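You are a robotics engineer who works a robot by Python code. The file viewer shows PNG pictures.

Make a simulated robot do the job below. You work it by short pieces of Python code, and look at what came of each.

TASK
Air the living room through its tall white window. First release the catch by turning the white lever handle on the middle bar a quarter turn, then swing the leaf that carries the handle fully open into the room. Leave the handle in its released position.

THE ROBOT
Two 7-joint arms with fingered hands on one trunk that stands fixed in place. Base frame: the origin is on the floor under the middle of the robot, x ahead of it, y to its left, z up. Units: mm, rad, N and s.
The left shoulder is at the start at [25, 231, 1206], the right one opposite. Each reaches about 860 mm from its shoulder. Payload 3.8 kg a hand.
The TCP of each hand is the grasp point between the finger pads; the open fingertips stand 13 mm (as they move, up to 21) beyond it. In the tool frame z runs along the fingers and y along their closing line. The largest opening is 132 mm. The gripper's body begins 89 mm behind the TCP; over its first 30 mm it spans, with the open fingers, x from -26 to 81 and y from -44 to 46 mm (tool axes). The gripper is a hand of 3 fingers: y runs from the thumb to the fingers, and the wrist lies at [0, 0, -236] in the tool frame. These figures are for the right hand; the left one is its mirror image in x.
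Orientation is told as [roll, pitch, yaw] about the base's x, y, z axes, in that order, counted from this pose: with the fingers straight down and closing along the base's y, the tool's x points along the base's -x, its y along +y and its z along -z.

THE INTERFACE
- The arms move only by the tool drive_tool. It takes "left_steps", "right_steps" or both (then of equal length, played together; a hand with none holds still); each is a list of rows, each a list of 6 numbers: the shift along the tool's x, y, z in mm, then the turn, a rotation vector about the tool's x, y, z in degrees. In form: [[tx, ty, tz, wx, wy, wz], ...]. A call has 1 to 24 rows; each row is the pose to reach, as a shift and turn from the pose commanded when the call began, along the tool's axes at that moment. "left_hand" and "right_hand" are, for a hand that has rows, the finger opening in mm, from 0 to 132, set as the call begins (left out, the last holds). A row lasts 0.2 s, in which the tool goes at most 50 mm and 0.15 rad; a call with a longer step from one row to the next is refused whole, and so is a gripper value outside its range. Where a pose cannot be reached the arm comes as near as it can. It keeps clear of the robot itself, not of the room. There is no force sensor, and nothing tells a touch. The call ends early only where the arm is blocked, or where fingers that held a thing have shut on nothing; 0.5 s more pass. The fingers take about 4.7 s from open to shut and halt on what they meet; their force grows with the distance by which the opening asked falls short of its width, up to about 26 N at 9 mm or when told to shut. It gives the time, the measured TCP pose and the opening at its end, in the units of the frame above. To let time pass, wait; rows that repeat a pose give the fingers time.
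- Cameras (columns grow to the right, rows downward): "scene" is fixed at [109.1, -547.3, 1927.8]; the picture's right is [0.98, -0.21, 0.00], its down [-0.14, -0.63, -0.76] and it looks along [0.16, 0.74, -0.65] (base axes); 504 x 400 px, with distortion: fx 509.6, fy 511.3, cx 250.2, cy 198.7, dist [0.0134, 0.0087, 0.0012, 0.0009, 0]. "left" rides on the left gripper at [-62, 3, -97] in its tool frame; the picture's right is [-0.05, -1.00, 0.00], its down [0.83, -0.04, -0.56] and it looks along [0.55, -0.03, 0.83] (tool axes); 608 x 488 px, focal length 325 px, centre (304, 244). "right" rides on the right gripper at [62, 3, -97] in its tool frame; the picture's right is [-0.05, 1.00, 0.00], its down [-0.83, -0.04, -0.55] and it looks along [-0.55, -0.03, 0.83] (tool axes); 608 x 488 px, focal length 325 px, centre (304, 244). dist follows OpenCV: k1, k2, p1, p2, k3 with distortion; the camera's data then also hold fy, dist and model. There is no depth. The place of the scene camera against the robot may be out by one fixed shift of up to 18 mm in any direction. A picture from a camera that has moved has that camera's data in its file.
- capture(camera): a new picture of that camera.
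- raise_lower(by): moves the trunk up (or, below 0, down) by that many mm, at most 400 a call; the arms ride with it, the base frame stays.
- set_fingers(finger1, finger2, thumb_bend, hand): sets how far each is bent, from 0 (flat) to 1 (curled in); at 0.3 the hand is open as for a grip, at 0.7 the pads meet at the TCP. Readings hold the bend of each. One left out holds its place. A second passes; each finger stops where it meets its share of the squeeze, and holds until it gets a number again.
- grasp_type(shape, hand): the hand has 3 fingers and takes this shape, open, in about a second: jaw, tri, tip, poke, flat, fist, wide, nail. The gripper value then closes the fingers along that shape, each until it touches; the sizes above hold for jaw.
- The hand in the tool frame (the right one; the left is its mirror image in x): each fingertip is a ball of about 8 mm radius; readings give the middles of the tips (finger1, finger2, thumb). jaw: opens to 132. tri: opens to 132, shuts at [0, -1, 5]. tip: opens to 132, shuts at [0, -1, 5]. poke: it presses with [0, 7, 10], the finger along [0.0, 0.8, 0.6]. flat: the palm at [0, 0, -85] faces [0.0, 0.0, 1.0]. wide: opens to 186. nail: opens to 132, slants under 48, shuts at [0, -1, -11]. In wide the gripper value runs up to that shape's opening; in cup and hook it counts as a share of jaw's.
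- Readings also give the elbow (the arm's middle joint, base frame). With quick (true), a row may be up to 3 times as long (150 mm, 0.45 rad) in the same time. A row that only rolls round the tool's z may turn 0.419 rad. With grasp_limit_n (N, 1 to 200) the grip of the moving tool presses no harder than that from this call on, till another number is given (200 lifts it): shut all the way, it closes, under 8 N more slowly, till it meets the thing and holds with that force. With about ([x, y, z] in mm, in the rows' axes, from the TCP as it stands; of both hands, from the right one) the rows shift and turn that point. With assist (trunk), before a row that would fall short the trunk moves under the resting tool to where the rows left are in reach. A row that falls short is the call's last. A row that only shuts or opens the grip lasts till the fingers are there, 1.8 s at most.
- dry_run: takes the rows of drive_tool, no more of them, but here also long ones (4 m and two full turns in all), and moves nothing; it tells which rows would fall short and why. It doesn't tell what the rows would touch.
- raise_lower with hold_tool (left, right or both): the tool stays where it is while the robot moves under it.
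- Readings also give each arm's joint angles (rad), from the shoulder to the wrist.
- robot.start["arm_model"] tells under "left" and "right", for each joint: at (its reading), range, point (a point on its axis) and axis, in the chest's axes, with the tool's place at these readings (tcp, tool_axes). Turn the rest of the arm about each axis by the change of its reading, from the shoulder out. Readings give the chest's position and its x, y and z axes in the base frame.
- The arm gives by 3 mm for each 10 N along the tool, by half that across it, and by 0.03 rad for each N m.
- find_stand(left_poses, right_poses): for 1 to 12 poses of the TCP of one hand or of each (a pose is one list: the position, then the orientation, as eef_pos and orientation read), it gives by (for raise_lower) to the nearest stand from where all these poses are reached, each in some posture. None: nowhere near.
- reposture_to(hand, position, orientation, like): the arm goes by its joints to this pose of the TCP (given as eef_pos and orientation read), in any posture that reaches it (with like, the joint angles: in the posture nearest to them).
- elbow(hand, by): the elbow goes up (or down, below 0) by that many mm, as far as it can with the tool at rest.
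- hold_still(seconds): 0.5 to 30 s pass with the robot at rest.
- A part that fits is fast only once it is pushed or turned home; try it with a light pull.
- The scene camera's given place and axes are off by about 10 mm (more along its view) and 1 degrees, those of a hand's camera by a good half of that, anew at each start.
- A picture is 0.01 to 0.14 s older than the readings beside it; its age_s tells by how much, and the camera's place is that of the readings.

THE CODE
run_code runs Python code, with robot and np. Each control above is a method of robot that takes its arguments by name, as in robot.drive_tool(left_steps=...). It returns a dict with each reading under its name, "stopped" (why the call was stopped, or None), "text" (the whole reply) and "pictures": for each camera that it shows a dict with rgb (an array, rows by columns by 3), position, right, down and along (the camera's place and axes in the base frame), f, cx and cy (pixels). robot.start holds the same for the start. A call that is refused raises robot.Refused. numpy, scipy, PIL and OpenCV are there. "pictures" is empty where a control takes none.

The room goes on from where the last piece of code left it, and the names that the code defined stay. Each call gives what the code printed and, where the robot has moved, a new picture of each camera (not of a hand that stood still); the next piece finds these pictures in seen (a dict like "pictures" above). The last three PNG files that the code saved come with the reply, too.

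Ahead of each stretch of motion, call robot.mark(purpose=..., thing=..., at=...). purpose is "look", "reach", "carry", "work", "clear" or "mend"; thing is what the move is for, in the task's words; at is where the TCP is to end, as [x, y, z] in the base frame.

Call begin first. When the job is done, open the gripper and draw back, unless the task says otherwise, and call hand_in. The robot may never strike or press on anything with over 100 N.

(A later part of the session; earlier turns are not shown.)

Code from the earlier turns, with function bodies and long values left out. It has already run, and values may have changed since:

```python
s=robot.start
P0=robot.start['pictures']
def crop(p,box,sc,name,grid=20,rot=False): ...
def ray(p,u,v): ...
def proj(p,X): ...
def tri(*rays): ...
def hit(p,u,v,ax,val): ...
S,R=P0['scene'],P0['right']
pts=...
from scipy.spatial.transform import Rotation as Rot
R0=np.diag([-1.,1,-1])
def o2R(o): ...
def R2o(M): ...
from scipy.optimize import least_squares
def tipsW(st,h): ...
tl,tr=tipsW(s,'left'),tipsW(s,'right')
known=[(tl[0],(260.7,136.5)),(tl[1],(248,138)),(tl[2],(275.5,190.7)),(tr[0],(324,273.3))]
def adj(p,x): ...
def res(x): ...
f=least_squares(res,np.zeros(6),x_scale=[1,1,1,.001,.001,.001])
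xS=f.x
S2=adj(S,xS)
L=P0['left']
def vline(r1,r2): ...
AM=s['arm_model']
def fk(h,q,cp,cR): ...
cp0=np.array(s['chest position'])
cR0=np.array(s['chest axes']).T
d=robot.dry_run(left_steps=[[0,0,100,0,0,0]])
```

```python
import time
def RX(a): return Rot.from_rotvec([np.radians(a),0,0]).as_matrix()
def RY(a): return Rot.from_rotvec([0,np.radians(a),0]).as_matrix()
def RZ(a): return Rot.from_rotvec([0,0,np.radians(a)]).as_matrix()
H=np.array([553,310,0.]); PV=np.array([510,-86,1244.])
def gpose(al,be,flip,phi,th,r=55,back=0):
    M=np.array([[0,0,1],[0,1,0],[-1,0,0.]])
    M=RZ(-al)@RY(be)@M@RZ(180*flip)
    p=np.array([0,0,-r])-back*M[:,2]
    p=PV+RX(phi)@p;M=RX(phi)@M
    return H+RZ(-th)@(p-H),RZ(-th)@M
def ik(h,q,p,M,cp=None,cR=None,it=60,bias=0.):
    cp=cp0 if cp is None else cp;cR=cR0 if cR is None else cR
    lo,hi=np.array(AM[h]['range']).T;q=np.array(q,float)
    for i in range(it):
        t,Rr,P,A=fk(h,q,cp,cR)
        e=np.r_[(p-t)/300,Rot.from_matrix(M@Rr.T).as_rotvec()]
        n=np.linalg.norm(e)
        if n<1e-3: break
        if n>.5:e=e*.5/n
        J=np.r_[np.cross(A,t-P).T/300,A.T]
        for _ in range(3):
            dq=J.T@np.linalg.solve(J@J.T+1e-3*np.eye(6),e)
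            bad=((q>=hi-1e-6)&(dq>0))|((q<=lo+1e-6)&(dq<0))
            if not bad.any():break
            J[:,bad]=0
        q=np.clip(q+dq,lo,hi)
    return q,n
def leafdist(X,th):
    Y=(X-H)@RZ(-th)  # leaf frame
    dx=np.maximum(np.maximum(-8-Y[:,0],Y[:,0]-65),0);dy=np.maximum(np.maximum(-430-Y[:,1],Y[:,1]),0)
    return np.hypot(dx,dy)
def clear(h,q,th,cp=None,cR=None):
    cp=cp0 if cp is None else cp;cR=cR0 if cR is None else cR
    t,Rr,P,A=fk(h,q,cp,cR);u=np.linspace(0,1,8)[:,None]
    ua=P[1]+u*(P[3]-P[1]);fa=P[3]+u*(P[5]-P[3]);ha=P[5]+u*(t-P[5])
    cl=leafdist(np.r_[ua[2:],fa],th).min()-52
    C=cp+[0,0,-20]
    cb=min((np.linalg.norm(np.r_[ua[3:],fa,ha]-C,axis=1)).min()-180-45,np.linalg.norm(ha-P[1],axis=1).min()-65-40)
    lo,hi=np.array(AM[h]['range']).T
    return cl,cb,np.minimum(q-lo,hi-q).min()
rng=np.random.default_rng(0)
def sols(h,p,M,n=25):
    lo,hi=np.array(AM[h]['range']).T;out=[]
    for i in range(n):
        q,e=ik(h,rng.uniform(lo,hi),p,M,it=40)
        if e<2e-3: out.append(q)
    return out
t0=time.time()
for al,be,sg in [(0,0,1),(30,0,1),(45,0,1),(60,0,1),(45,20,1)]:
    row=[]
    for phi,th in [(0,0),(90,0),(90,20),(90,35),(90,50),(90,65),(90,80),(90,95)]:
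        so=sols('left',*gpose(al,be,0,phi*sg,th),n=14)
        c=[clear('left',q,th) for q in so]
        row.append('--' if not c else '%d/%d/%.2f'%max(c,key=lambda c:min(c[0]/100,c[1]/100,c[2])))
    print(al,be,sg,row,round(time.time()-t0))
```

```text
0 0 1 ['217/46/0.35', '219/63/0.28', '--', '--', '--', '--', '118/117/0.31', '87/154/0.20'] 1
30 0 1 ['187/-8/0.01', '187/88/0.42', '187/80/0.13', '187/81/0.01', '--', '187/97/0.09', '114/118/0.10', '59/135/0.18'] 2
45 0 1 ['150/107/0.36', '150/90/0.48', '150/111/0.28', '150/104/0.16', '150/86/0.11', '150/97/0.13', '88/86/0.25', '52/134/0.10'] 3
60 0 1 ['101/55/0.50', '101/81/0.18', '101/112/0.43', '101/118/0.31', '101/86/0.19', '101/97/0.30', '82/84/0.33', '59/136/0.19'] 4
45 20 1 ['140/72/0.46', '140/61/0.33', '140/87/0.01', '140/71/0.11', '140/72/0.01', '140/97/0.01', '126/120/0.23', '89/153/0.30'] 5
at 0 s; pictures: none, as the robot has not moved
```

```python
from scipy.spatial.transform import Slerp
def rows_from(p0,M0,poses):
    return [list(map(float,np.r_[M0.T@(p-p0),np.degrees(Rot.from_matrix(M0.T@M).as_rotvec())])) for p,M in poses]
def interp(a,b,n):
    sl=Slerp([0,1],Rot.from_matrix([a[1],b[1]]))
    return [(a[0]+(b[0]-a[0])*u,sl(u).as_matrix()) for u in np.linspace(0,1,n+1)[1:]]
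cur={h:(np.array(s[h+'_eef_pos']),o2R(s[h+'_orientation'])) for h in('left','right')}
for al,be,fl in [(45,0,0),(55,0,0),(55,0,1),(55,-15,0),(55,15,0)]:
    print('====',al,be,fl)
    path=[(x,0,'in') for x in interp(cur['left'],gpose(al,be,fl,0,0,back=90),12)]+[(gpose(al,be,fl,0,0,back=b),0,'app') for b in(60,30,0)]+[(gpose(al,be,fl,f,0),0,'turn') for f in range(10,91,10)]+[(gpose(al,be,fl,90,t),t,'sw') for t in range(5,106,5)]
    q=np.array(s['left_joint angles'])
    for i,(ps,th,nm) in enumerate(path):
        q,e=ik('left',q,*ps)
        if i%3==2: print(nm,th,q.round(2),'e%.3f'%e,'%d/%d/%.2f'%clear('left',q,th),fk('left',q,cp0,cR0)[2][3].round())
    key=[gpose(al,be,fl,0,0,back=90),gpose(al,be,fl,0,0)]+[gpose(al,be,fl,f,0) for f in(30,60,90)]+[gpose(al,be,fl,90,t) for t in range(10,111,10)]
    print(robot.dry_run(left_steps=rows_from(*cur['left'],key))['text'])
```

```text
0 [ 1.79  0.74 -0.86  1.94 -2.09  1.53 -1.39] e0.000 149/104/0.48 [ 344.  322. 1247.]
turn 0 [ 2.07  0.6  -1.03  1.67 -1.96  1.8  -1.72] e0.000 150/86/0.20 [ 334.  254. 1320.]
sw 15 [ 2.01  0.77 -0.87  2.06 -1.81  1.8  -1.73] e0.000 150/103/0.21 [ 326.  311. 1317.]
sw 30 [ 1.92  0.97 -0.63  2.34 -1.57  1.72 -1.83] e0.000 150/112/0.17 [ 303.  380. 1305.]
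sw 45 [ 1.67  1.24 -0.22  2.48 -1.23  1.6  -2.13] e0.000 150/91/0.03 [ 248.  467. 1270.]
sw 60 [ 1.15  1.31  0.41  2.42 -0.89  1.68 -2.58] e0.000 150/88/0.09 [ 197.  519. 1190.]
sw 75 [ 0.96  1.15  0.74  2.22 -0.68  2.01 -2.87] e0.000 72/90/0.00 [ 200.  512. 1127.]
sw 90 [ 0.84  1.19  0.84  2.11 -0.5   2.01 -3.  ] e0.270 0/73/0.00 [ 174.  525. 1119.]
sw 105 [ 0.9   1.11  0.84  2.01 -0.33  2.01 -3.  ] e0.599 -44/68/0.00 [ 194.  512. 1108.]
left hand would fall short: row 13, 14, 15, 16 (row 13: joint 6, 7 at its end (1 is at the shoulder); short by 11.0 mm and 0.035 rad; no clear posture reaches the last pose from here; it does with the tool turned by [0.244, -0.087, 0.0] rad about the base axes; with assist the robot looks for a place from which the rows are in reach)
left fingertips at the last pose, as now bent (base frame): [[217.0, 418.0, 1293.0], [239.0, 410.0, 1293.0], [264.0, 514.0, 1188.0]]
==== 55 0 0
in 0 [ 2.94  1.19 -1.77  1.77 -0.73  1.49 -0.6 ] e0.000 244/124/0.03 [ 128.  387. 1471.]
in 0 [ 2.85  1.36 -1.81  2.18 -1.12  0.93 -0.54] e0.000 255/135/0.11 [ 129.  435. 1435.]
in 0 [ 2.59  1.4  -1.9   2.44 -2.25  0.5   0.07] e0.000 231/140/0.07 [ 167.  453. 1396.]
in 0 [ 1.21  1.12 -0.85  2.35 -2.85  0.52 -0.35] e0.000 170/139/0.01 [ 259.  469. 1138.]
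app 0 [ 1.35  0.86 -0.95  2.09 -2.86  0.54 -0.42] e0.000 118/120/0.00 [ 314.  394. 1129.]
turn 0 [ 2.    1.07 -1.43  2.05 -2.12  0.57 -0.84] e0.000 118/126/0.47 [ 291.  396. 1312.]
turn 0 [ 2.37  0.95 -1.62  1.83 -1.51  0.9  -1.45] e0.000 118/112/0.60 [ 268.  338. 1396.]
turn 0 [ 2.53  0.68 -1.67  1.51 -1.35  1.34 -1.81] e0.000 118/85/0.44 [ 259.  245. 1432.]
sw 15 [ 2.57  0.92 -1.58  1.91 -1.32  1.27 -1.86] e0.000 118/107/0.40 [ 230.  319. 1442.]
sw 30 [ 2.57  1.2  -1.46  2.21 -1.2   1.22 -2.04] e0.000 118/128/0.30 [ 193.  401. 1426.]
sw 45 [ 2.53  1.55 -1.33  2.39 -0.97  1.21 -2.43] e0.000 118/92/0.12 [ 134.  484. 1378.]
sw 60 [ 2.58  1.92 -1.4   2.41 -0.68  1.33 -3.  ] e0.003 118/88/0.00 [  53.  537. 1308.]
sw 75 [ 2.97  2.09 -1.59  2.4  -0.55  1.61 -3.  ] e0.301 78/51/0.00 [  27.  550. 1262.]
sw 90 [ 2.97  2.18 -1.45  2.21 -0.33  1.95 -3.  ] e0.616 40/22/0.00 [  14.  553. 1237.]
sw 105 [ 2.97  2.2  -1.46  2.13 -0.22  2.01 -3.  ] e0.950 3/24/0.00 [  11.  554. 1230.]
left hand would fall short: row 12, 13, 14, 15, 16 (row 12: joint 7 at its end (1 is at the shoulder); short by 60.0 mm and 0.175 rad; another posture of the arm reaches the last pose; with assist the robot looks for a place from which the rows are in reach)
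left fingertips at the last pose, as now bent (base frame): [[214.0, 411.0, 1282.0], [237.0, 403.0, 1282.0], [267.0, 522.0, 1198.0]]
==== 55 0 1
in 0 [ 2.82  1.16 -1.92  1.53 -0.29  1.59 -0.23] e0.000 138/123/0.15 [ 160.  383. 1459.]
in 0 [ 2.68  1.36 -2.    1.84 -0.15  1.01 -0.04] e0.000 115/137/0.29 [ 163.  440. 1412.]
in 0 [ 2.36  1.46 -1.91  2.16  0.15  0.31 -0.12] e0.000 133/144/0.35 [ 181.  475. 1356.]
in 0 [ 1.26  1.15 -0.92  2.35  0.21 -0.51 -0.25] e0.000 170/140/0.16 [ 259.  471. 1154.]
app 0 [ 1.41  0.89 -1.02  2.09  0.21 -0.53 -0.3 ] e0.000 118/121/0.42 [ 315.  398. 1146.]
turn 0 [ 2.11  1.07 -1.57  2.05  0.98 -0.49 -0.75] e0.000 118/125/0.47 [ 282.  391. 1335.]
turn 0 [ 2.51  0.93 -1.81  1.83  1.73 -0.77 -1.47] e0.001 118/109/0.46 [ 247.  326. 1424.]
turn 0 [ 2.63  0.66 -1.82  1.51  1.9  -1.24 -1.84] e0.000 118/82/0.34 [ 239.  235. 1450.]
sw 15 [ 2.7   0.91 -1.74  1.91  1.91 -1.15 -1.9 ] e0.000 118/105/0.27 [ 205.  312. 1464.]
sw 30 [ 2.72  1.21 -1.64  2.21  1.99 -1.12 -2.09] e0.000 118/127/0.24 [ 168.  397. 1445.]
sw 45 [ 2.7   1.56 -1.53  2.39  2.2  -1.16 -2.47] e0.000 118/92/0.12 [ 117.  482. 1389.]
sw 60 [ 2.8   1.93 -1.63  2.41  2.44 -1.33 -3.  ] e0.003 118/88/0.00 [  52.  537. 1308.]
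sw 75 [ 2.97  2.09 -1.59  2.4   2.59 -1.61 -3.  ] e0.302 78/51/0.00 [  27.  550. 1262.]
sw 90 [ 2.97  2.18 -1.45  2.21  2.81 -1.95 -3.  ] e0.617 40/22/0.00 [  14.  553. 1237.]
sw 105 [ 2.97  2.2  -1.46  2.14  2.86 -2.01 -3.  ] e0.952 1/31/0.00 [  12.  553. 1232.]
every row is in reach
left fingertips at the last pose, as now bent (base frame): [[278.0, 517.0, 1198.0], [255.0, 525.0, 1198.0], [225.0, 407.0, 1284.0]]
==== 55 -15 0
in 0 [ 2.95  1.23 -1.78  1.85 -0.77  1.41 -0.55] e0.000 256/127/0.01 [ 121.  398. 1466.]
in 0 [ 2.88  1.41 -1.87  2.32 -1.36  0.79 -0.32] e0.001 272/138/0.08 [ 120.  447. 1427.]
in 0 [ 2.34  1.39 -1.82  2.51 -2.86  0.62  0.5 ] e0.047 228/123/0.00 [ 197.  458. 1363.]
in 0 [ 0.71  0.68 -0.51  2.27 -2.79  0.36 -0.97] e0.000 163/114/0.07 [210. 406. 961.]
app 0 [ 0.93  0.49 -0.58  2.03 -2.83  0.41 -0.99] e0.000 113/94/0.04 [269. 333. 975.]
turn 0 [ 1.38  0.92 -0.83  2.09 -2.33  0.65 -1.11] e0.000 114/125/0.42 [ 308.  411. 1149.]
turn 0 [ 1.84  1.   -1.05  1.95 -1.8   0.97 -1.51] e0.000 114/124/0.56 [ 309.  390. 1275.]
turn 0 [ 2.15  0.81 -1.18  1.66 -1.6   1.42 -1.83] e0.000 113/103/0.59 [ 310.  310. 1350.]
sw 15 [ 2.1   1.   -1.05  1.97 -1.46  1.37 -1.92] e0.000 113/120/0.54 [ 288.  370. 1345.]
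sw 30 [ 2.    1.22 -0.87  2.19 -1.22  1.32 -2.15] e0.000 113/136/0.32 [ 251.  436. 1329.]
sw 45 [ 1.82  1.51 -0.64  2.29 -0.88  1.3  -2.56] e0.000 113/92/0.22 [ 182.  501. 1304.]
sw 60 [ 1.16  1.65  0.03  2.23 -0.59  1.49 -3.  ] e0.000 113/88/0.00 [ 125.  540. 1254.]
sw 75 [ 0.99  1.28  0.44  2.07 -0.55  2.   -3.  ] e0.000 77/89/0.00 [ 187.  524. 1161.]
sw 90 [ 0.95  1.25  0.55  2.08 -0.36  2.01 -3.  ] e0.332 -3/57/0.00 [ 185.  524. 1147.]
sw 105 [ 0.99  1.15  0.58  2.04 -0.17  2.01 -3.  ] e0.662 -52/42/0.00 [ 208.  508. 1132.]
left hand would fall short: row 1, 13, 14, 16 (row 1: joint 4 at its end (1 is at the shoulder); short by 106.0 mm and 0.646 rad; another posture of the arm reaches the last pose; with assist the robot looks for a place from which the rows are in reach)
left fingertips at the last pose, as now bent (base frame): [[214.0, 413.0, 1285.0], [234.0, 402.0, 1280.0], [266.0, 523.0, 1198.0]]
==== 55 15 0
in 0 [ 2.92  1.14 -1.76  1.68 -0.69  1.56 -0.65] e0.000 231/121/0.05 [ 136.  373. 1475.]
in 0 [ 2.82  1.28 -1.76  2.02 -0.97  1.08 -0.69] e0.000 234/131/0.14 [ 143.  414. 1446.]
in 0 [ 2.68  1.34 -1.87  2.26 -1.5   0.57 -0.57] e0.000 213/136/0.26 [ 163.  436. 1417.]
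in 0 [ 2.13  1.31 -1.65  2.29 -2.67  0.36 -0.01] e0.000 163/139/0.20 [ 234.  449. 1334.]
app 0 [ 2.04  1.02 -1.6   2.05 -2.74  0.41  0.03] e0.000 113/122/0.12 [ 298.  381. 1315.]
turn 0 [ 2.94  0.6  -2.57  1.89 -2.08 -0.13 -0.2 ] e0.001 114/76/0.00 [ 167.  218. 1497.]
turn 0 [ 2.97  0.48 -2.57  1.81 -2.86 -0.22  0.4 ] e0.336 112/63/0.00 [ 160.  179. 1496.]
turn 0 [ 2.97  0.38 -2.57  1.8  -2.86 -0.18  0.16] e0.761 118/51/0.00 [ 159.  149. 1489.]
sw 15 [ 2.38  0.72 -1.29  1.81 -1.51  1.74 -1.74] e0.000 113/91/0.27 [ 281.  265. 1405.]
sw 30 [ 2.36  0.96 -1.13  2.18 -1.39  1.68 -1.8 ] e0.000 113/112/0.33 [ 257.  341. 1407.]
sw 45 [ 2.29  1.29 -0.89  2.43 -1.17  1.58 -2.05] e0.000 113/84/0.08 [ 206.  437. 1381.]
sw 60 [ 2.05  1.85 -0.62  2.5  -0.82  1.41 -2.7 ] e0.000 113/88/0.01 [  71.  532. 1316.]
sw 75 [ 2.97  2.13 -1.51  2.49 -0.69  1.59 -3.  ] e0.190 75/64/0.00 [  22.  551. 1253.]
sw 90 [ 2.97  2.17 -1.36  2.36 -0.51  1.83 -3.  ] e0.544 29/34/0.00 [  12.  553. 1239.]
sw 105 [ 2.97  2.2  -1.31  2.18 -0.36  2.01 -3.  ] e0.897 40/33/0.00 [   8.  553. 1232.]
left hand would fall short: row 5, 6, 7, 8, 9, 12, 13, 14, 15 (row 5: the arm would meet the other arm; short by 6.0 mm and 0.105 rad; another posture of the arm reaches the last pose; with assist the robot looks for a place from which the rows are in reach)
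left fingertips at the last pose, as now bent (base frame): [[215.0, 409.0, 1280.0], [238.0, 404.0, 1285.0], [268.0, 522.0, 1198.0]]
at 0 s; pictures: scene
```

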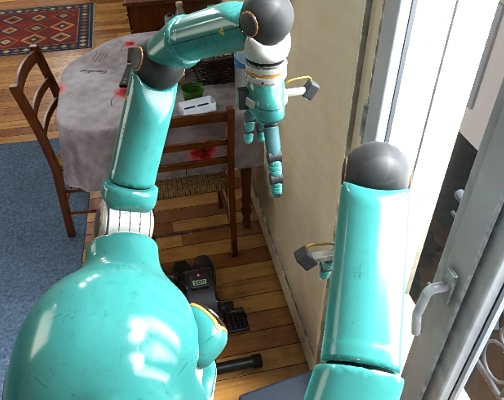

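```python
print('curtain',tri(ray(R,235,74),ray(L,452,9)),[hit(R,*uv,2,50).round() for uv in[(235,74),(239,88),(228,114),(169,72)]])
print('corner',hit(R,119,77,2,0),hit(L,485,186,2,0))
def segd(a,b,X):
    u=np.clip((X-a)@(b-a)/((b-a)@(b-a)),0,1);return np.linalg.norm(X-(a+u[:,None]*(b-a)),axis=1)
for tp,o in [([320,-270,1130],[0,-0.9,0.8]),([300,-270,1050],[0,-1.0,0.6]),([310,-250,1060],[0,-1.4,0.8]),([250,-300,1000],[0,-0.6,0.7]),([200,-300,1332],[0,-0.3,0.6])]:
    q=np.array(s['right_joint angles']);goal=(np.array(tp,float),o2R(o))
    print('==',tp,o)
    for i,ps in enumerate(interp(cur['right'],goal,16)):
        q,e=ik('right',q,*ps);P=fk('right',q,cp0,cR0)[2]
        if i%4==3: print(q.round(2),'e%.3f'%e,'%d/%d/%.2f'%clear('right',q,0),P[3].round(),P[5].round())
    u=np.linspace(0,1,10)[:,None];X=np.r_[P[3]+u*(P[5]-P[3]),P[5]+u*(goal[0]-P[5])]
    print('view clr',segd(S2['position'],PV-[0,0,60],X).min(), robot.dry_run(right_steps=rows_from(*cur['right'],interp(cur['right'],goal,16)))['text'])
```

```text
curtain (array([ 422.188, -419.333,   48.332]), [9.7, 9.7]) [array([ 413., -417.,   50.]), array([ 461., -410.,   50.]), array([ 554., -469.,   50.]), array([ 393., -664.,   50.])]
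corner [ 403.72  -884.493    0.   ] [-260.367 -821.188    0.   ]
== [320, -270, 1130] [0, -0.9, 0.8]
[ 2.41  1.4  -1.29  1.93  2.24 -1.76 -0.57] e0.000 219/140/0.24 [ 180. -454. 1385.] [ 288. -206. 1512.]
[ 2.28  1.71 -1.24  2.24  2.14 -1.48 -0.81] e0.000 284/151/0.27 [ 115. -516. 1334.] [ 243. -269. 1443.]
[ 2.14  2.08 -1.32  2.46  2.1  -1.12 -1.24] e0.000 346/143/0.05 [  14. -545. 1281.] [ 210. -335. 1364.]
[ 1.18  2.5  -1.02  2.51  2.86 -0.52 -2.55] e0.004 400/132/0.00 [ -86. -479. 1359.] [ 192. -404. 1277.]
view clr 238.86837371709694 every row is in reach
right fingertips at the last pose, as now bent (base frame): [[264.0, -221.0, 1118.0], [274.0, -211.0, 1136.0], [376.0, -320.0, 1128.0]]
== [300, -270, 1050] [0, -1.0, 0.6]
[ 2.41  1.43 -1.3   2.03  2.21 -1.71 -0.48] e0.000 230/141/0.30 [ 174. -461. 1381.] [ 275. -202. 1490.]
[ 2.27  1.78 -1.28  2.43  2.03 -1.38 -0.63] e0.000 304/147/0.08 [  99. -524. 1325.] [ 217. -259. 1398.]
[ 0.83  2.57 -0.47  2.51  2.61 -0.48 -1.72] e0.128 347/123/0.00 [ -54. -441. 1413.] [ 209. -335. 1317.]
[ 2.27  2.57 -2.22  2.51  1.92 -0.66 -2.05] e0.178 429/134/0.00 [-105. -524. 1172.] [ 180. -434. 1173.]
view clr 301.13935095995794 right hand would fall short: row 10, 11, 12, 13, 14, 15, 16 (row 10: joint 4 at its end (1 is at the shoulder); short by 17.0 mm and 0.07 rad; the last pose is in reach with the trunk moved by -200.0 mm; with assist the robot looks for a place from which the rows are in reach)
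right fingertips at the last pose, as now bent (base frame): [[256.0, -211.0, 1037.0], [267.0, -203.0, 1057.0], [345.0, -330.0, 1048.0]]
== [310, -250, 1060] [0, -1.4, 0.8]
[ 2.4   1.48 -1.27  2.08  2.18 -1.62 -0.5 ] e0.000 248/144/0.39 [ 162. -474. 1373.] [ 259. -214. 1485.]
[ 1.8   1.93 -0.82  2.51  2.01 -1.14 -0.73] e0.001 334/133/0.00 [  55. -538. 1302.] [ 195. -284. 1375.]
[ 1.36  2.57 -1.1   2.51  2.86 -0.56 -2.32] e0.237 420/128/0.00 [-116. -475. 1340.] [ 173. -411. 1296.]
[ 2.28  2.57 -2.52  2.51  2.61 -0.38 -3.  ] e0.074 428/133/0.00 [-105. -523. 1162.] [ 171. -421. 1109.]
view clr 279.07690007558625 right hand would fall short: row 9, 10, 11, 12, 13, 14, 15, 16 (row 9: joint 4 at its end (1 is at the shoulder); short by 16.0 mm and 0.087 rad; the last pose is in reach with the trunk moved by -250.0 mm; with assist the robot looks for a place from which the rows are in reach)
right fingertips at the last pose, as now bent (base frame): [[259.0, -197.0, 1047.0], [261.0, -194.0, 1071.0], [366.0, -300.0, 1059.0]]
== [250, -300, 1000] [0, -0.6, 0.7]
[ 2.38  1.42 -1.31  2.02  2.27 -1.75 -0.52] e0.000 220/142/0.25 [ 177. -462. 1377.] [ 285. -203. 1483.]
[ 2.23  1.76 -1.3   2.41  2.14 -1.49 -0.73] e0.000 289/137/0.11 [ 106. -523. 1324.] [ 234. -261. 1391.]
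[ 0.74  2.57 -0.42  2.51  2.55 -0.71 -1.73] e0.085 339/123/0.00 [ -41. -437. 1420.] [ 216. -331. 1308.]
[ 0.7   2.57 -1.    2.51  2.86 -0.46 -2.76] e0.164 420/126/0.00 [ -38. -448. 1412.] [ 187. -427. 1216.]
view clr 343.1308226773262 right hand would fall short: row 10, 11, 12, 13, 14, 15, 16 (row 10: joint 4 at its end (1 is at the shoulder); short by 7.0 mm and 0.017 rad; the last pose is in reach with the trunk moved by -150.0 mm; with assist the robot looks for a place from which the rows are in reach)
right fingertips at the last pose, as now bent (base frame): [[196.0, -248.0, 989.0], [212.0, -235.0, 1003.0], [300.0, -356.0, 997.0]]
== [200, -300, 1332] [0, -0.3, 0.6]
[ 2.51  1.3  -1.3   1.72  2.37 -2.   -0.52] e0.000 215/134/0.01 [ 185. -427. 1410.] [ 289. -195. 1568.]
[ 2.52  1.47 -1.22  1.86  2.41 -2.01 -0.66] e0.000 277/142/0.00 [ 149. -467. 1391.] [ 238. -241. 1566.]
[ 2.65  1.65 -1.3   1.95  2.46 -2.01 -0.86] e0.000 342/139/0.00 [ 100. -500. 1370.] [ 189. -289. 1562.]
[ 2.97  1.83 -1.57  2.02  2.49 -2.01 -1.08] e0.035 402/120/0.00 [  56. -525. 1338.] [ 145. -336. 1552.]
view clr 148.96011119750423 right hand would fall short: row 15, 16 (row 15: joint 1, 6 at its end (1 is at the shoulder); short by 7.0 mm and 0.017 rad; another posture of the arm reaches the last pose; with assist the robot looks for a place from which the rows are in reach)
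right fingertips at the last pose, as now bent (base frame): [[150.0, -245.0, 1324.0], [169.0, -232.0, 1331.0], [243.0, -361.0, 1328.0]]
at 0 s; pictures: scene
```

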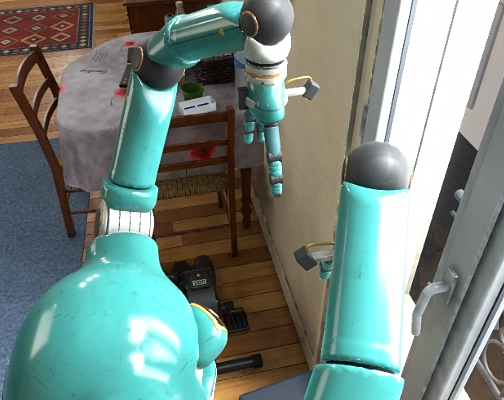

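```python
qs=np.array(s['left_joint angles'])
rgoal=(np.array([325,-250,1185.]),o2R([0,-0.65,0.7]))
def way(qg,n):
    return [fk('left',qs+(qg-qs)*u,cp0,cR0)[:2] for u in np.linspace(0,1,n+1)[1:]]
cands={}
for al,be in [(45,0),(50,0),(50,5),(55,0),(55,8)]:
  for q1 in (1.0,1.6):
    qg,e=ik('left',[q1,1.1,-0.6-(q1-1)*.8,2.35,-2.5,0.6,2.4],*gpose(al,be,1,0,0,r=60,back=70))
    cands[al,be,q1]=qg
    key=[gpose(al,be,1,0,0,r=60)]+[gpose(al,be,1,f,0,r=60) for f in(30,60,90)]+[gpose(al,be,1,90,t,r=60) for t in range(10,111,10)]
    w=way(qg,8); rp=interp(cur['right'],rgoal,8)+[rgoal]*len(key)
    print(al,be,qg.round(2),round(e,3),fk('left',qg,cp0,cR0)[2][3].round(),'|',robot.dry_run(left_steps=rows_from(*cur['left'],w+key),right_steps=rows_from(*cur['right'],rp))['text'].split('\n')[0][:200])
  w=interp(cur['left'],gpose(al,be,1,0,0,r=60,back=70),8)
  print('   straight',robot.dry_run(left_steps=rows_from(*cur['left'],w+key),right_steps=rows_from(*cur['right'],rp))['text'].split('\n')[0][:200])
w=way(cands[50,0,1.0],8)
for (p,M),(p2,M2) in zip(w,[cur['left']]+w): print(p.round(),M[:,2].round(2),np.linalg.norm(p-p2).round(),Rot.from_matrix(M@M2.T).magnitude().round(2))
print(Rot.from_matrix(w[-1][1]@cur['left'][1].T).magnitude())
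```

```text
45 0 [ 1.03  0.71 -0.63  2.39 -2.86  0.98  2.45] 0.0 [ 281.  386. 1030.] | left hand would fall short: row 23 (row 23: joint 1, 6 at its end (1 is at the shoulder); short by 54.0 mm and 0.157 rad; no clear posture reaches the last pose from here; it does with the tool turned
45 0 [ 1.03  0.71 -0.63  2.39 -2.86  0.98  2.45] 0.0 [ 282.  387. 1031.] | left hand would fall short: row 23 (row 23: joint 1, 6 at its end (1 is at the shoulder); short by 54.0 mm and 0.157 rad; no clear posture reaches the last pose from here; it does with the tool turned
   straight left hand would fall short: row 18, 19, 20, 21, 22, 23 (row 18: joint 1, 4, 7 at its end (1 is at the shoulder); short by 5.0 mm and 0.017 rad; no clear posture reaches the last pose from here; it doe
50 0 [ 1.04  0.81 -0.63  2.35 -2.75  0.8   2.44] 0.0 [ 275.  414. 1051.] | left hand would fall short: row 23 (row 23: joint 2, 6 at its end (1 is at the shoulder); short by 5.0 mm and 0.017 rad; another posture of the arm reaches the last pose; with assist the robot looks f
50 0 [ 1.15  0.93 -0.78  2.35 -2.86  0.74  2.67] 0.0 [ 280.  432. 1094.] | left hand would fall short: row 23 (row 23: joint 2, 6 at its end (1 is at the shoulder); short by 5.0 mm and 0.017 rad; another posture of the arm reaches the last pose; with assist the robot looks f
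   straight left hand would fall short: row 18, 19, 20, 21, 22, 23 (row 18: joint 7 at its end (1 is at the shoulder); short by 6.0 mm and 0.017 rad; another posture of the arm reaches the last pose; with assist 
50 5 [ 1.15  0.87 -0.65  2.34 -2.62  0.87  2.46] 0.001 [ 287.  418. 1085.] | every row is in reach
50 5 [ 1.33  1.02 -0.88  2.35 -2.74  0.76  2.74] 0.0 [ 287.  439. 1149.] | every row is in reach
   straight left hand would fall short: row 11, 20, 21, 22, 23 (row 11: joint 1 at its end (1 is at the shoulder); short by 15.0 mm and 0.279 rad; another posture of the arm reaches the last pose; with assist the
55 0 [ 1.06  0.9  -0.65  2.29 -2.62  0.62  2.39] 0.0 [ 269.  433. 1069.] | every row is in reach
55 0 [ 1.21  1.03 -0.85  2.3  -2.83  0.54  2.72] 0.0 [ 273.  451. 1123.] | every row is in reach
   straight left hand would fall short: row 19, 20, 21, 22, 23 (row 19: joint 7 at its end (1 is at the shoulder); short by 60.0 mm and 0.175 rad; another posture of the arm reaches the last pose; with assist the
55 8 [ 1.23  0.98 -0.71  2.28 -2.4   0.71  2.38] 0.001 [ 283.  439. 1124.] | every row is in reach
55 8 [ 1.41  1.11 -0.94  2.28 -2.55  0.59  2.65] 0.001 [ 278.  452. 1181.] | every row is in reach
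   straight every row is in reach
Traceback (most recent call last):
  File "code9", line 17, in <module>
    for (p,M),(p2,M2) in zip(w,[cur['left']]+w): print(p.round(),M[:,2].round(2),np.linalg.norm(p-p2).round(),Rot.from_matrix(M@M2.T).magnitude().round(2))
                                                                                                              ^^^^^^^^^^^^^^^^^^^^^^^^^^^^^^^^^^^^^^^^^
AttributeError: 'float' object has no attribute 'round'
at 0 s; pictures: scene
```

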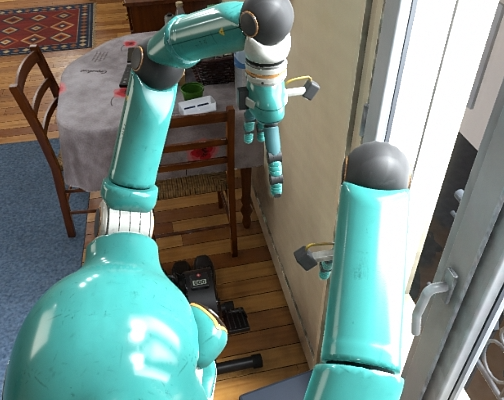

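```python
AL,BE,RG=52,5,60
pre=gpose(AL,BE,1,0,0,r=RG,back=70)
qg,e=ik('left',cands[50,5,1.0],*pre);print(qg,e)
w=way(qg,8)
for (p,M),(p2,M2) in zip(w,[cur['left']]+w): print(p.round(),M[:,2].round(2),np.linalg.norm(p-p2).round(),round(Rot.from_matrix(M@M2.T).magnitude(),2))
print(Rot.from_matrix(cur['left'][1].T@w[-1][1]).as_rotvec())
# straight TCP line; tool axis swings the short way, roll spread evenly
def swingtwist(a,b,us,sign=None):
    z0,z1=a[1][:,2],b[1][:,2];ax=np.cross(z0,z1);an=np.arctan2(np.linalg.norm(ax),z0@z1);ax/=np.linalg.norm(ax)
    T=(Rot.from_rotvec(ax*an).as_matrix()@a[1]).T@b[1];tw=np.degrees(np.arctan2(T[1,0],T[0,0]))
    if sign and tw*sign<0: tw+=360*sign
    return [(a[0]+(b[0]-a[0])*u,Rot.from_rotvec(ax*an*u).as_matrix()@a[1]@RZ(tw*u)) for u in us],tw,an
key=[gpose(AL,BE,1,0,0,r=RG)]+[gpose(AL,BE,1,f,0,r=RG) for f in(30,60,90)]+[gpose(AL,BE,1,90,t,r=RG) for t in range(10,111,10)]
for sg in(1,-1):
    w,tw,an=swingtwist(cur['left'],pre,np.linspace(0,1,9)[1:],sg);print(tw,an,np.hypot(np.radians(tw),an)/24)
    q=qs
    for ps in w:
        q,e=ik('left',q,*ps);P=fk('left',q,cp0,cR0)[2];print(q.round(2),'e%.3f'%e,'%d/%d/%.2f'%clear('left',q,0),P[3].round(),P[5].round())
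    print(robot.dry_run(left_steps=rows_from(*cur['left'],w+key),right_steps=rows_from(*cur['right'],rp))['text'].split('\n')[0][:200])
```

```text
[ 1.148  0.897 -0.655  2.321 -2.562  0.797  2.424] 1.2935512458664007e-05
[ 356.   99. 1340.] [ 0.1   0.05 -0.99] 101.0 0.35
[ 416.   82. 1273.] [ 0.21  0.04 -0.98] 92.0 0.31
[ 460.   57. 1213.] [ 0.33 -0.05 -0.94] 78.0 0.31
[ 488.   25. 1169.] [ 0.44 -0.2  -0.88] 62.0 0.33
[ 500.   -9. 1144.] [ 0.52 -0.39 -0.76] 43.0 0.38
[ 499.  -34. 1141.] [ 0.57 -0.58 -0.59] 26.0 0.41
[ 488.  -43. 1159.] [ 0.6  -0.72 -0.35] 23.0 0.43
[ 467.  -31. 1190.] [ 0.61 -0.79 -0.09] 39.0 0.42
[ 1.591  0.776 -1.74 ]
232.02319416805133 1.4813381904412513 0.17966678901043706
[ 2.85  1.09 -1.67  1.52 -0.6   1.79 -0.96] e0.000 214/118/0.12 [ 153.  361. 1474.] [ 279.  129. 1614.]
[ 2.73  1.19 -1.55  1.7  -0.72  1.57 -1.39] e0.000 216/126/0.24 [ 166.  393. 1449.] [ 276.  144. 1574.]
[ 2.59  1.28 -1.45  1.88 -0.86  1.33 -1.81] e0.000 217/132/0.37 [ 177.  419. 1422.] [ 275.  157. 1527.]
[ 2.46  1.34 -1.39  2.05 -1.05  1.08 -2.23] e0.000 216/137/0.46 [ 186.  441. 1395.] [ 277.  166. 1474.]
[ 2.32  1.38 -1.38  2.2  -1.32  0.83 -2.58] e0.000 211/140/0.31 [ 195.  455. 1371.] [ 282.  172. 1414.]
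[ 2.2   1.38 -1.44  2.32 -1.78  0.6  -2.78] e0.000 202/141/0.20 [ 209.  459. 1350.] [ 290.  172. 1349.]
[ 2.03  1.32 -1.47  2.37 -2.5   0.53 -2.78] e0.000 189/140/0.14 [ 237.  455. 1319.] [ 304.  166. 1281.]
[ 1.93  1.21 -1.47  2.33 -2.86  0.59 -3.  ] e0.109 175/136/0.00 [ 266.  438. 1297.] [ 317.  148. 1246.]
every row is in reach
-127.97680583194867 1.4813381904412513 0.11167448725045696
[ 2.97  1.08 -1.86  1.52 -0.53  1.74 -0.26] e0.000 214/116/0.00 [ 130.  355. 1486.] [ 279.  129. 1614.]
[ 2.97  1.17 -1.89  1.7  -0.58  1.46  0.04] e0.000 216/123/0.00 [ 125.  382. 1474.] [ 276.  144. 1574.]
[ 2.97  1.25 -1.95  1.88 -0.65  1.16  0.35] e0.000 217/128/0.00 [ 121.  405. 1462.] [ 275.  157. 1527.]
[ 2.97  1.3  -2.05  2.05 -0.77  0.83  0.68] e0.000 216/132/0.00 [ 119.  420. 1452.] [ 277.  167. 1473.]
[ 2.97  1.3  -2.19  2.2  -0.97  0.47  1.08] e0.001 211/132/0.00 [ 121.  422. 1449.] [ 282.  172. 1414.]
[ 2.79  1.3  -2.15  2.31 -1.91  0.26  2.17] e0.000 202/133/0.18 [ 155.  426. 1431.] [ 290.  172. 1349.]
[ 2.21  1.32 -1.69  2.37 -2.65  0.47  2.92] e0.001 189/139/0.08 [ 225.  447. 1349.] [ 304.  166. 1281.]
[ 1.49  1.14 -1.09  2.34 -2.86  0.63  2.97] e0.001 171/137/0.00 [ 280.  450. 1199.] [ 322.  155. 1211.]
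every row is in reach
at 0 s; pictures: scene
```

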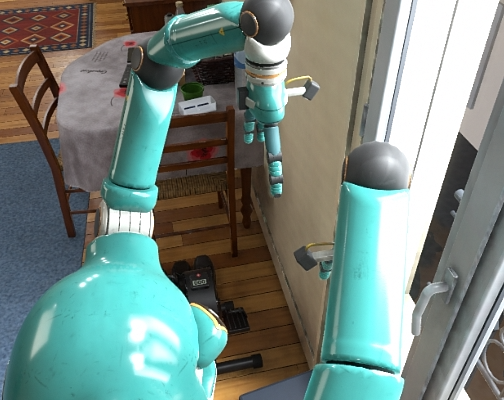

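```python
def ease(n,k=2):
    v=np.minimum(1,np.minimum(np.arange(1,n+1),np.arange(n,0,-1))/k);return np.cumsum(v)/v.sum()
us=ease(20)
w,tw,an=swingtwist(cur['left'],pre,us,-1)
wr,_,_=swingtwist(cur['right'],rgoal,us)
key=[gpose(AL,BE,1,0,0,r=RG),gpose(AL,BE,1,90,0,r=RG),gpose(AL,BE,1,90,45,r=RG),gpose(AL,BE,1,90,95,r=RG)]
t=robot.dry_run(left_steps=rows_from(*cur['left'],w+key),right_steps=rows_from(*cur['right'],wr+[rgoal]*4))['text'];print(t)
if t.startswith('every'):
    robot.mark(purpose='reach',thing='white lever handle',at=[float(v) for v in pre[0]])
    st=robot.drive_tool(left_steps=rows_from(*cur['left'],w),right_steps=rows_from(*cur['right'],wr),left_hand=38)
    print(st['text']); cmd={'left':w[-1],'right':wr[-1]}
```

```text
every row is in reach
left fingertips at the last pose, as now bent (base frame): [[239.0, 436.0, 1195.0], [215.0, 437.0, 1194.0], [217.0, 320.0, 1287.0]]
right fingertips at the last pose, as now bent (base frame): [[272.0, -198.0, 1174.0], [287.0, -186.0, 1188.0], [375.0, -306.0, 1182.0]]
clock: 4.7
left_eef_pos: [466.5, -31.2, 1189.6]
left_orientation: [-0.016, 1.484, 2.22]
left_gripper_width: 38.2
left_shape: jaw
left_bend: [0.58, 0.58, 0.58]
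left_fingertips: [[-12.0, 26.8, 4.8], [11.6, 27.4, 5.2], [0.2, -28.7, 3.9]]
left_joint angles: [1.396, 1.093, -0.974, 2.335, -2.777, 0.661, 2.831]
left_elbow: [281.9, 447.7, 1172.5]
right_eef_pos: [324.1, -251.3, 1185.2]
right_orientation: [0.0, -0.65, 0.703]
right_gripper_width: 131.8
right_shape: jaw
right_bend: [0.3, 0.3, 0.3]
right_fingertips: [[12.0, 73.5, 4.8], [-12.6, 74.1, 4.6], [-0.7, -74.5, 3.4]]
right_joint angles: [2.115, 2.082, -1.292, 2.419, 2.135, -1.178, -1.396]
right_elbow: [15.5, -544.9, 1283.3]
left joints allow a turn about the tool's z of: [5.934, -1.745]
right joints allow a turn about the tool's z of: [4.363, -1.571]
trunk travel left (down, up): [-468.0, 13.0]
chest position: [-6.8, 0.0, 1173.2]
chest axes: [[0.9827, 0.0, -0.185], [0.0, 1.0, -0.0001], [0.185, 0.0001, 0.9827]]
at 5 s; pictures: scene, right, left
```

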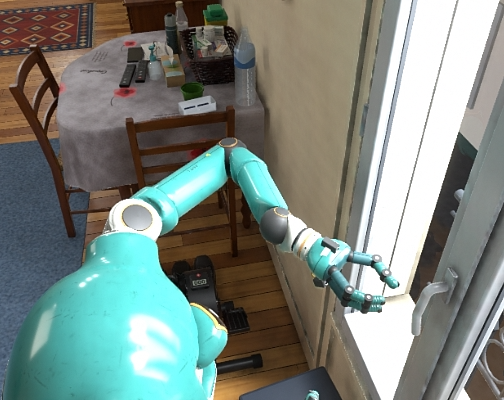

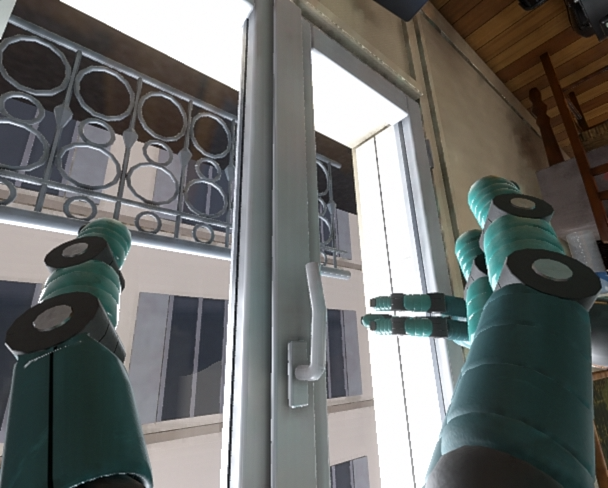

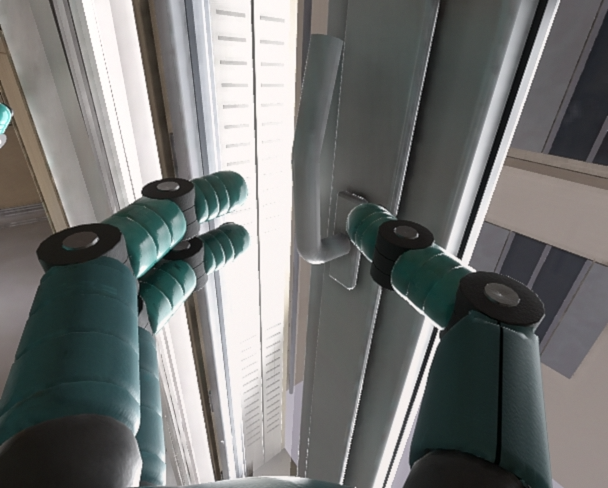

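```python
P1=dict(seen);st1=st
crop(P1['right'],(265,245,425,425),6,'a.png',10)
crop(P1['left'],(200,20,450,310),4,'b.png',10)
crop(P1['scene'],(330,230,480,350),7,'c.png',10)
for X in tipsW(st1,'left'): print(X,proj(S2,X),proj(P1['right'],X),proj(P1['left'],X))
```

```text
[ 447.736  -50.674 1177.192] [375.921 305.659] [386.002 303.917] [226.923 194.553]
[ 448.747  -52.987 1200.668] [379.053 298.305] [386.349 327.872] [230.462 249.955]
[ 491.491  -16.558 1189.501] [391.907 282.025] [375.888 321.95 ] [380.647 233.049]
at 5 s; pictures: a.png, b.png, c.png
```

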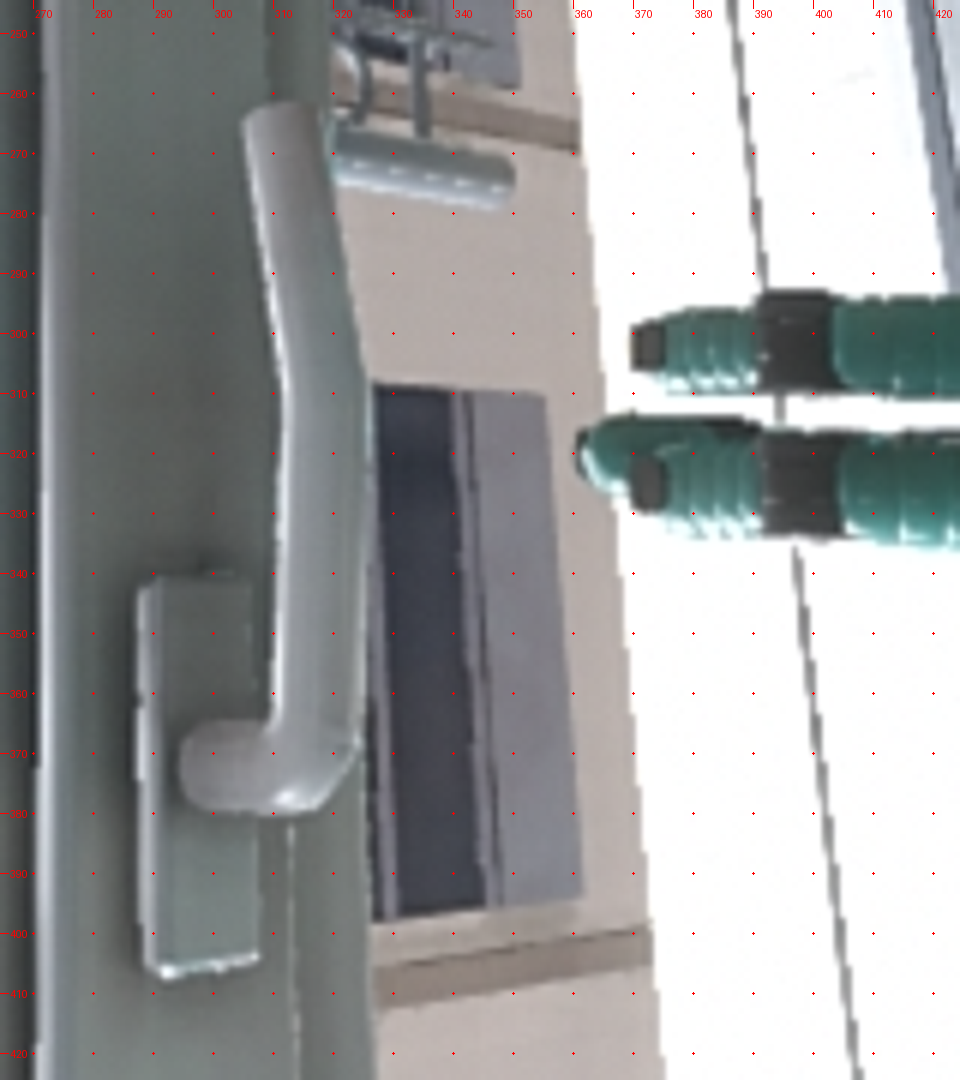

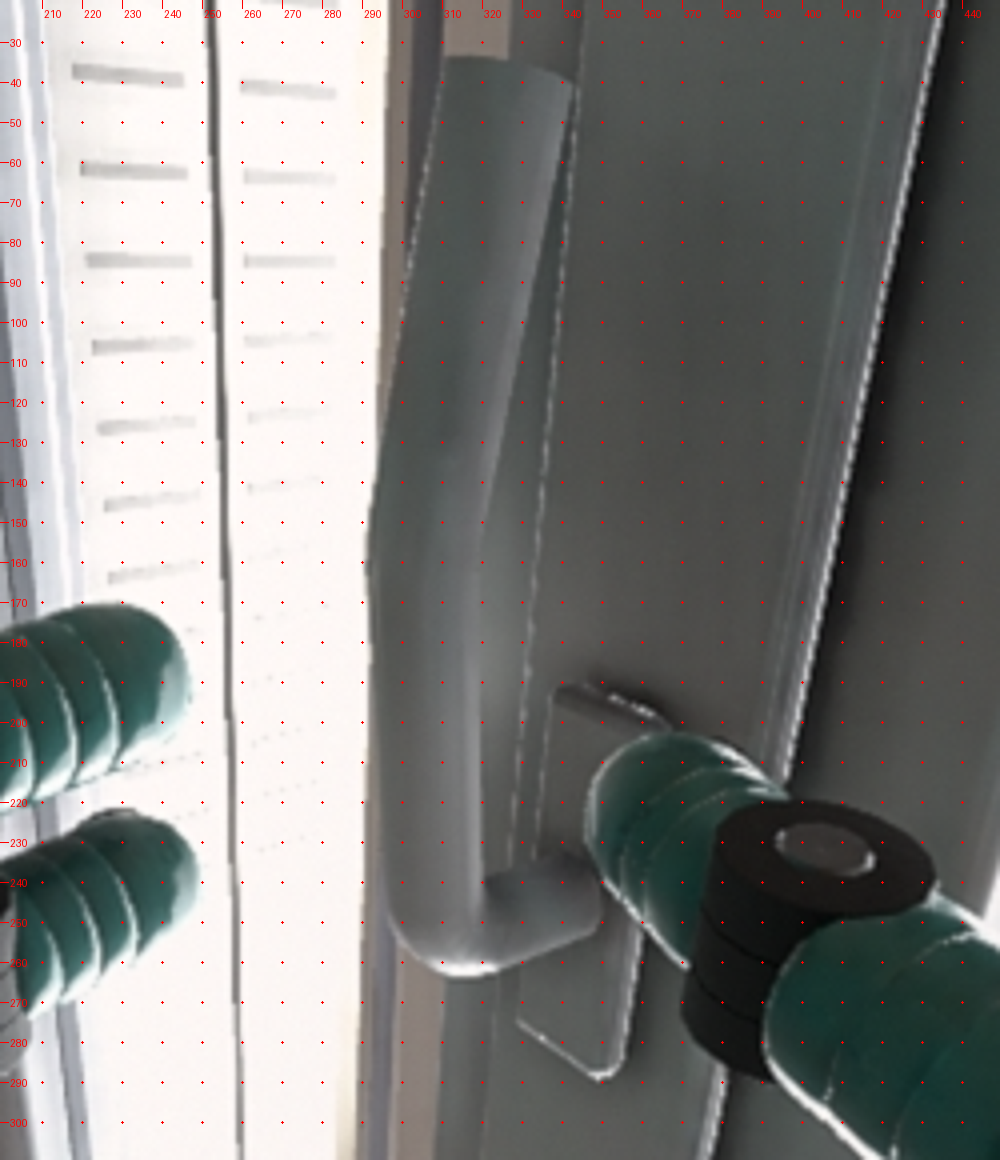

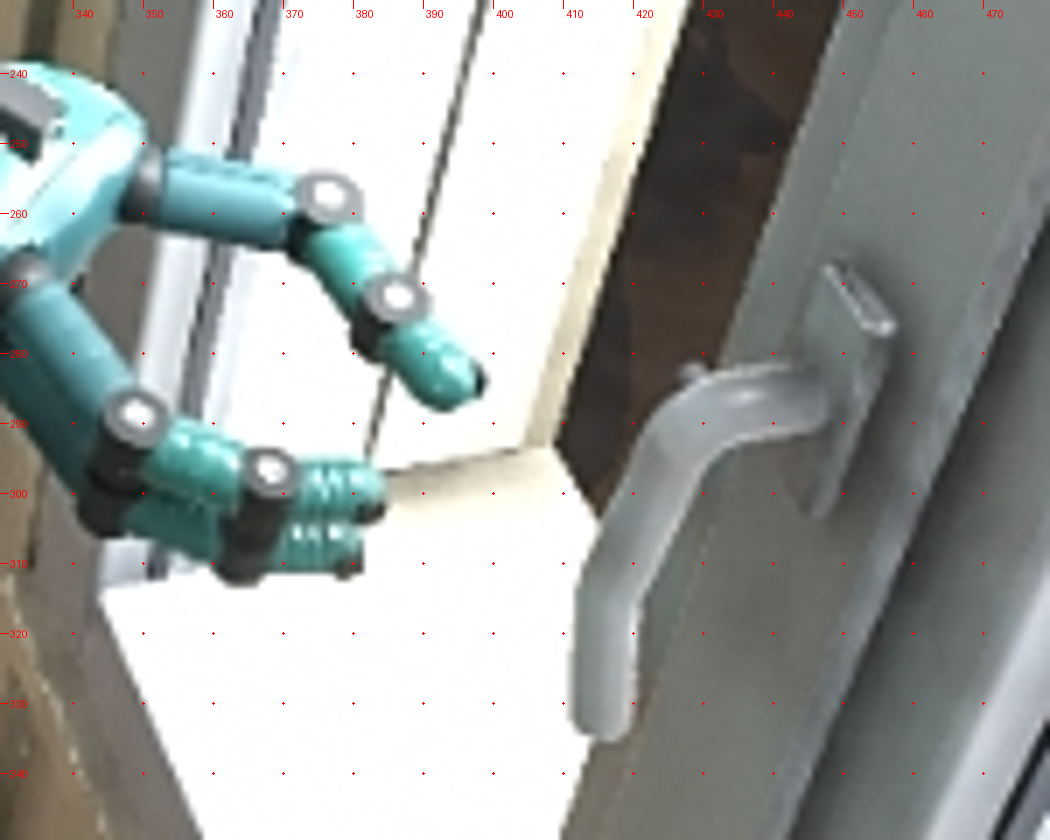

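```python
crop(P1['right'],(370,60,480,300),5,'a.png',10)
crop(P1['scene'],(300,60,420,360),4,'b.png',10)
crop(P1['right'],(200,0,440,160),5,'c.png',20)
```

```text
at 5 s; pictures: a.png, b.png, c.png
```

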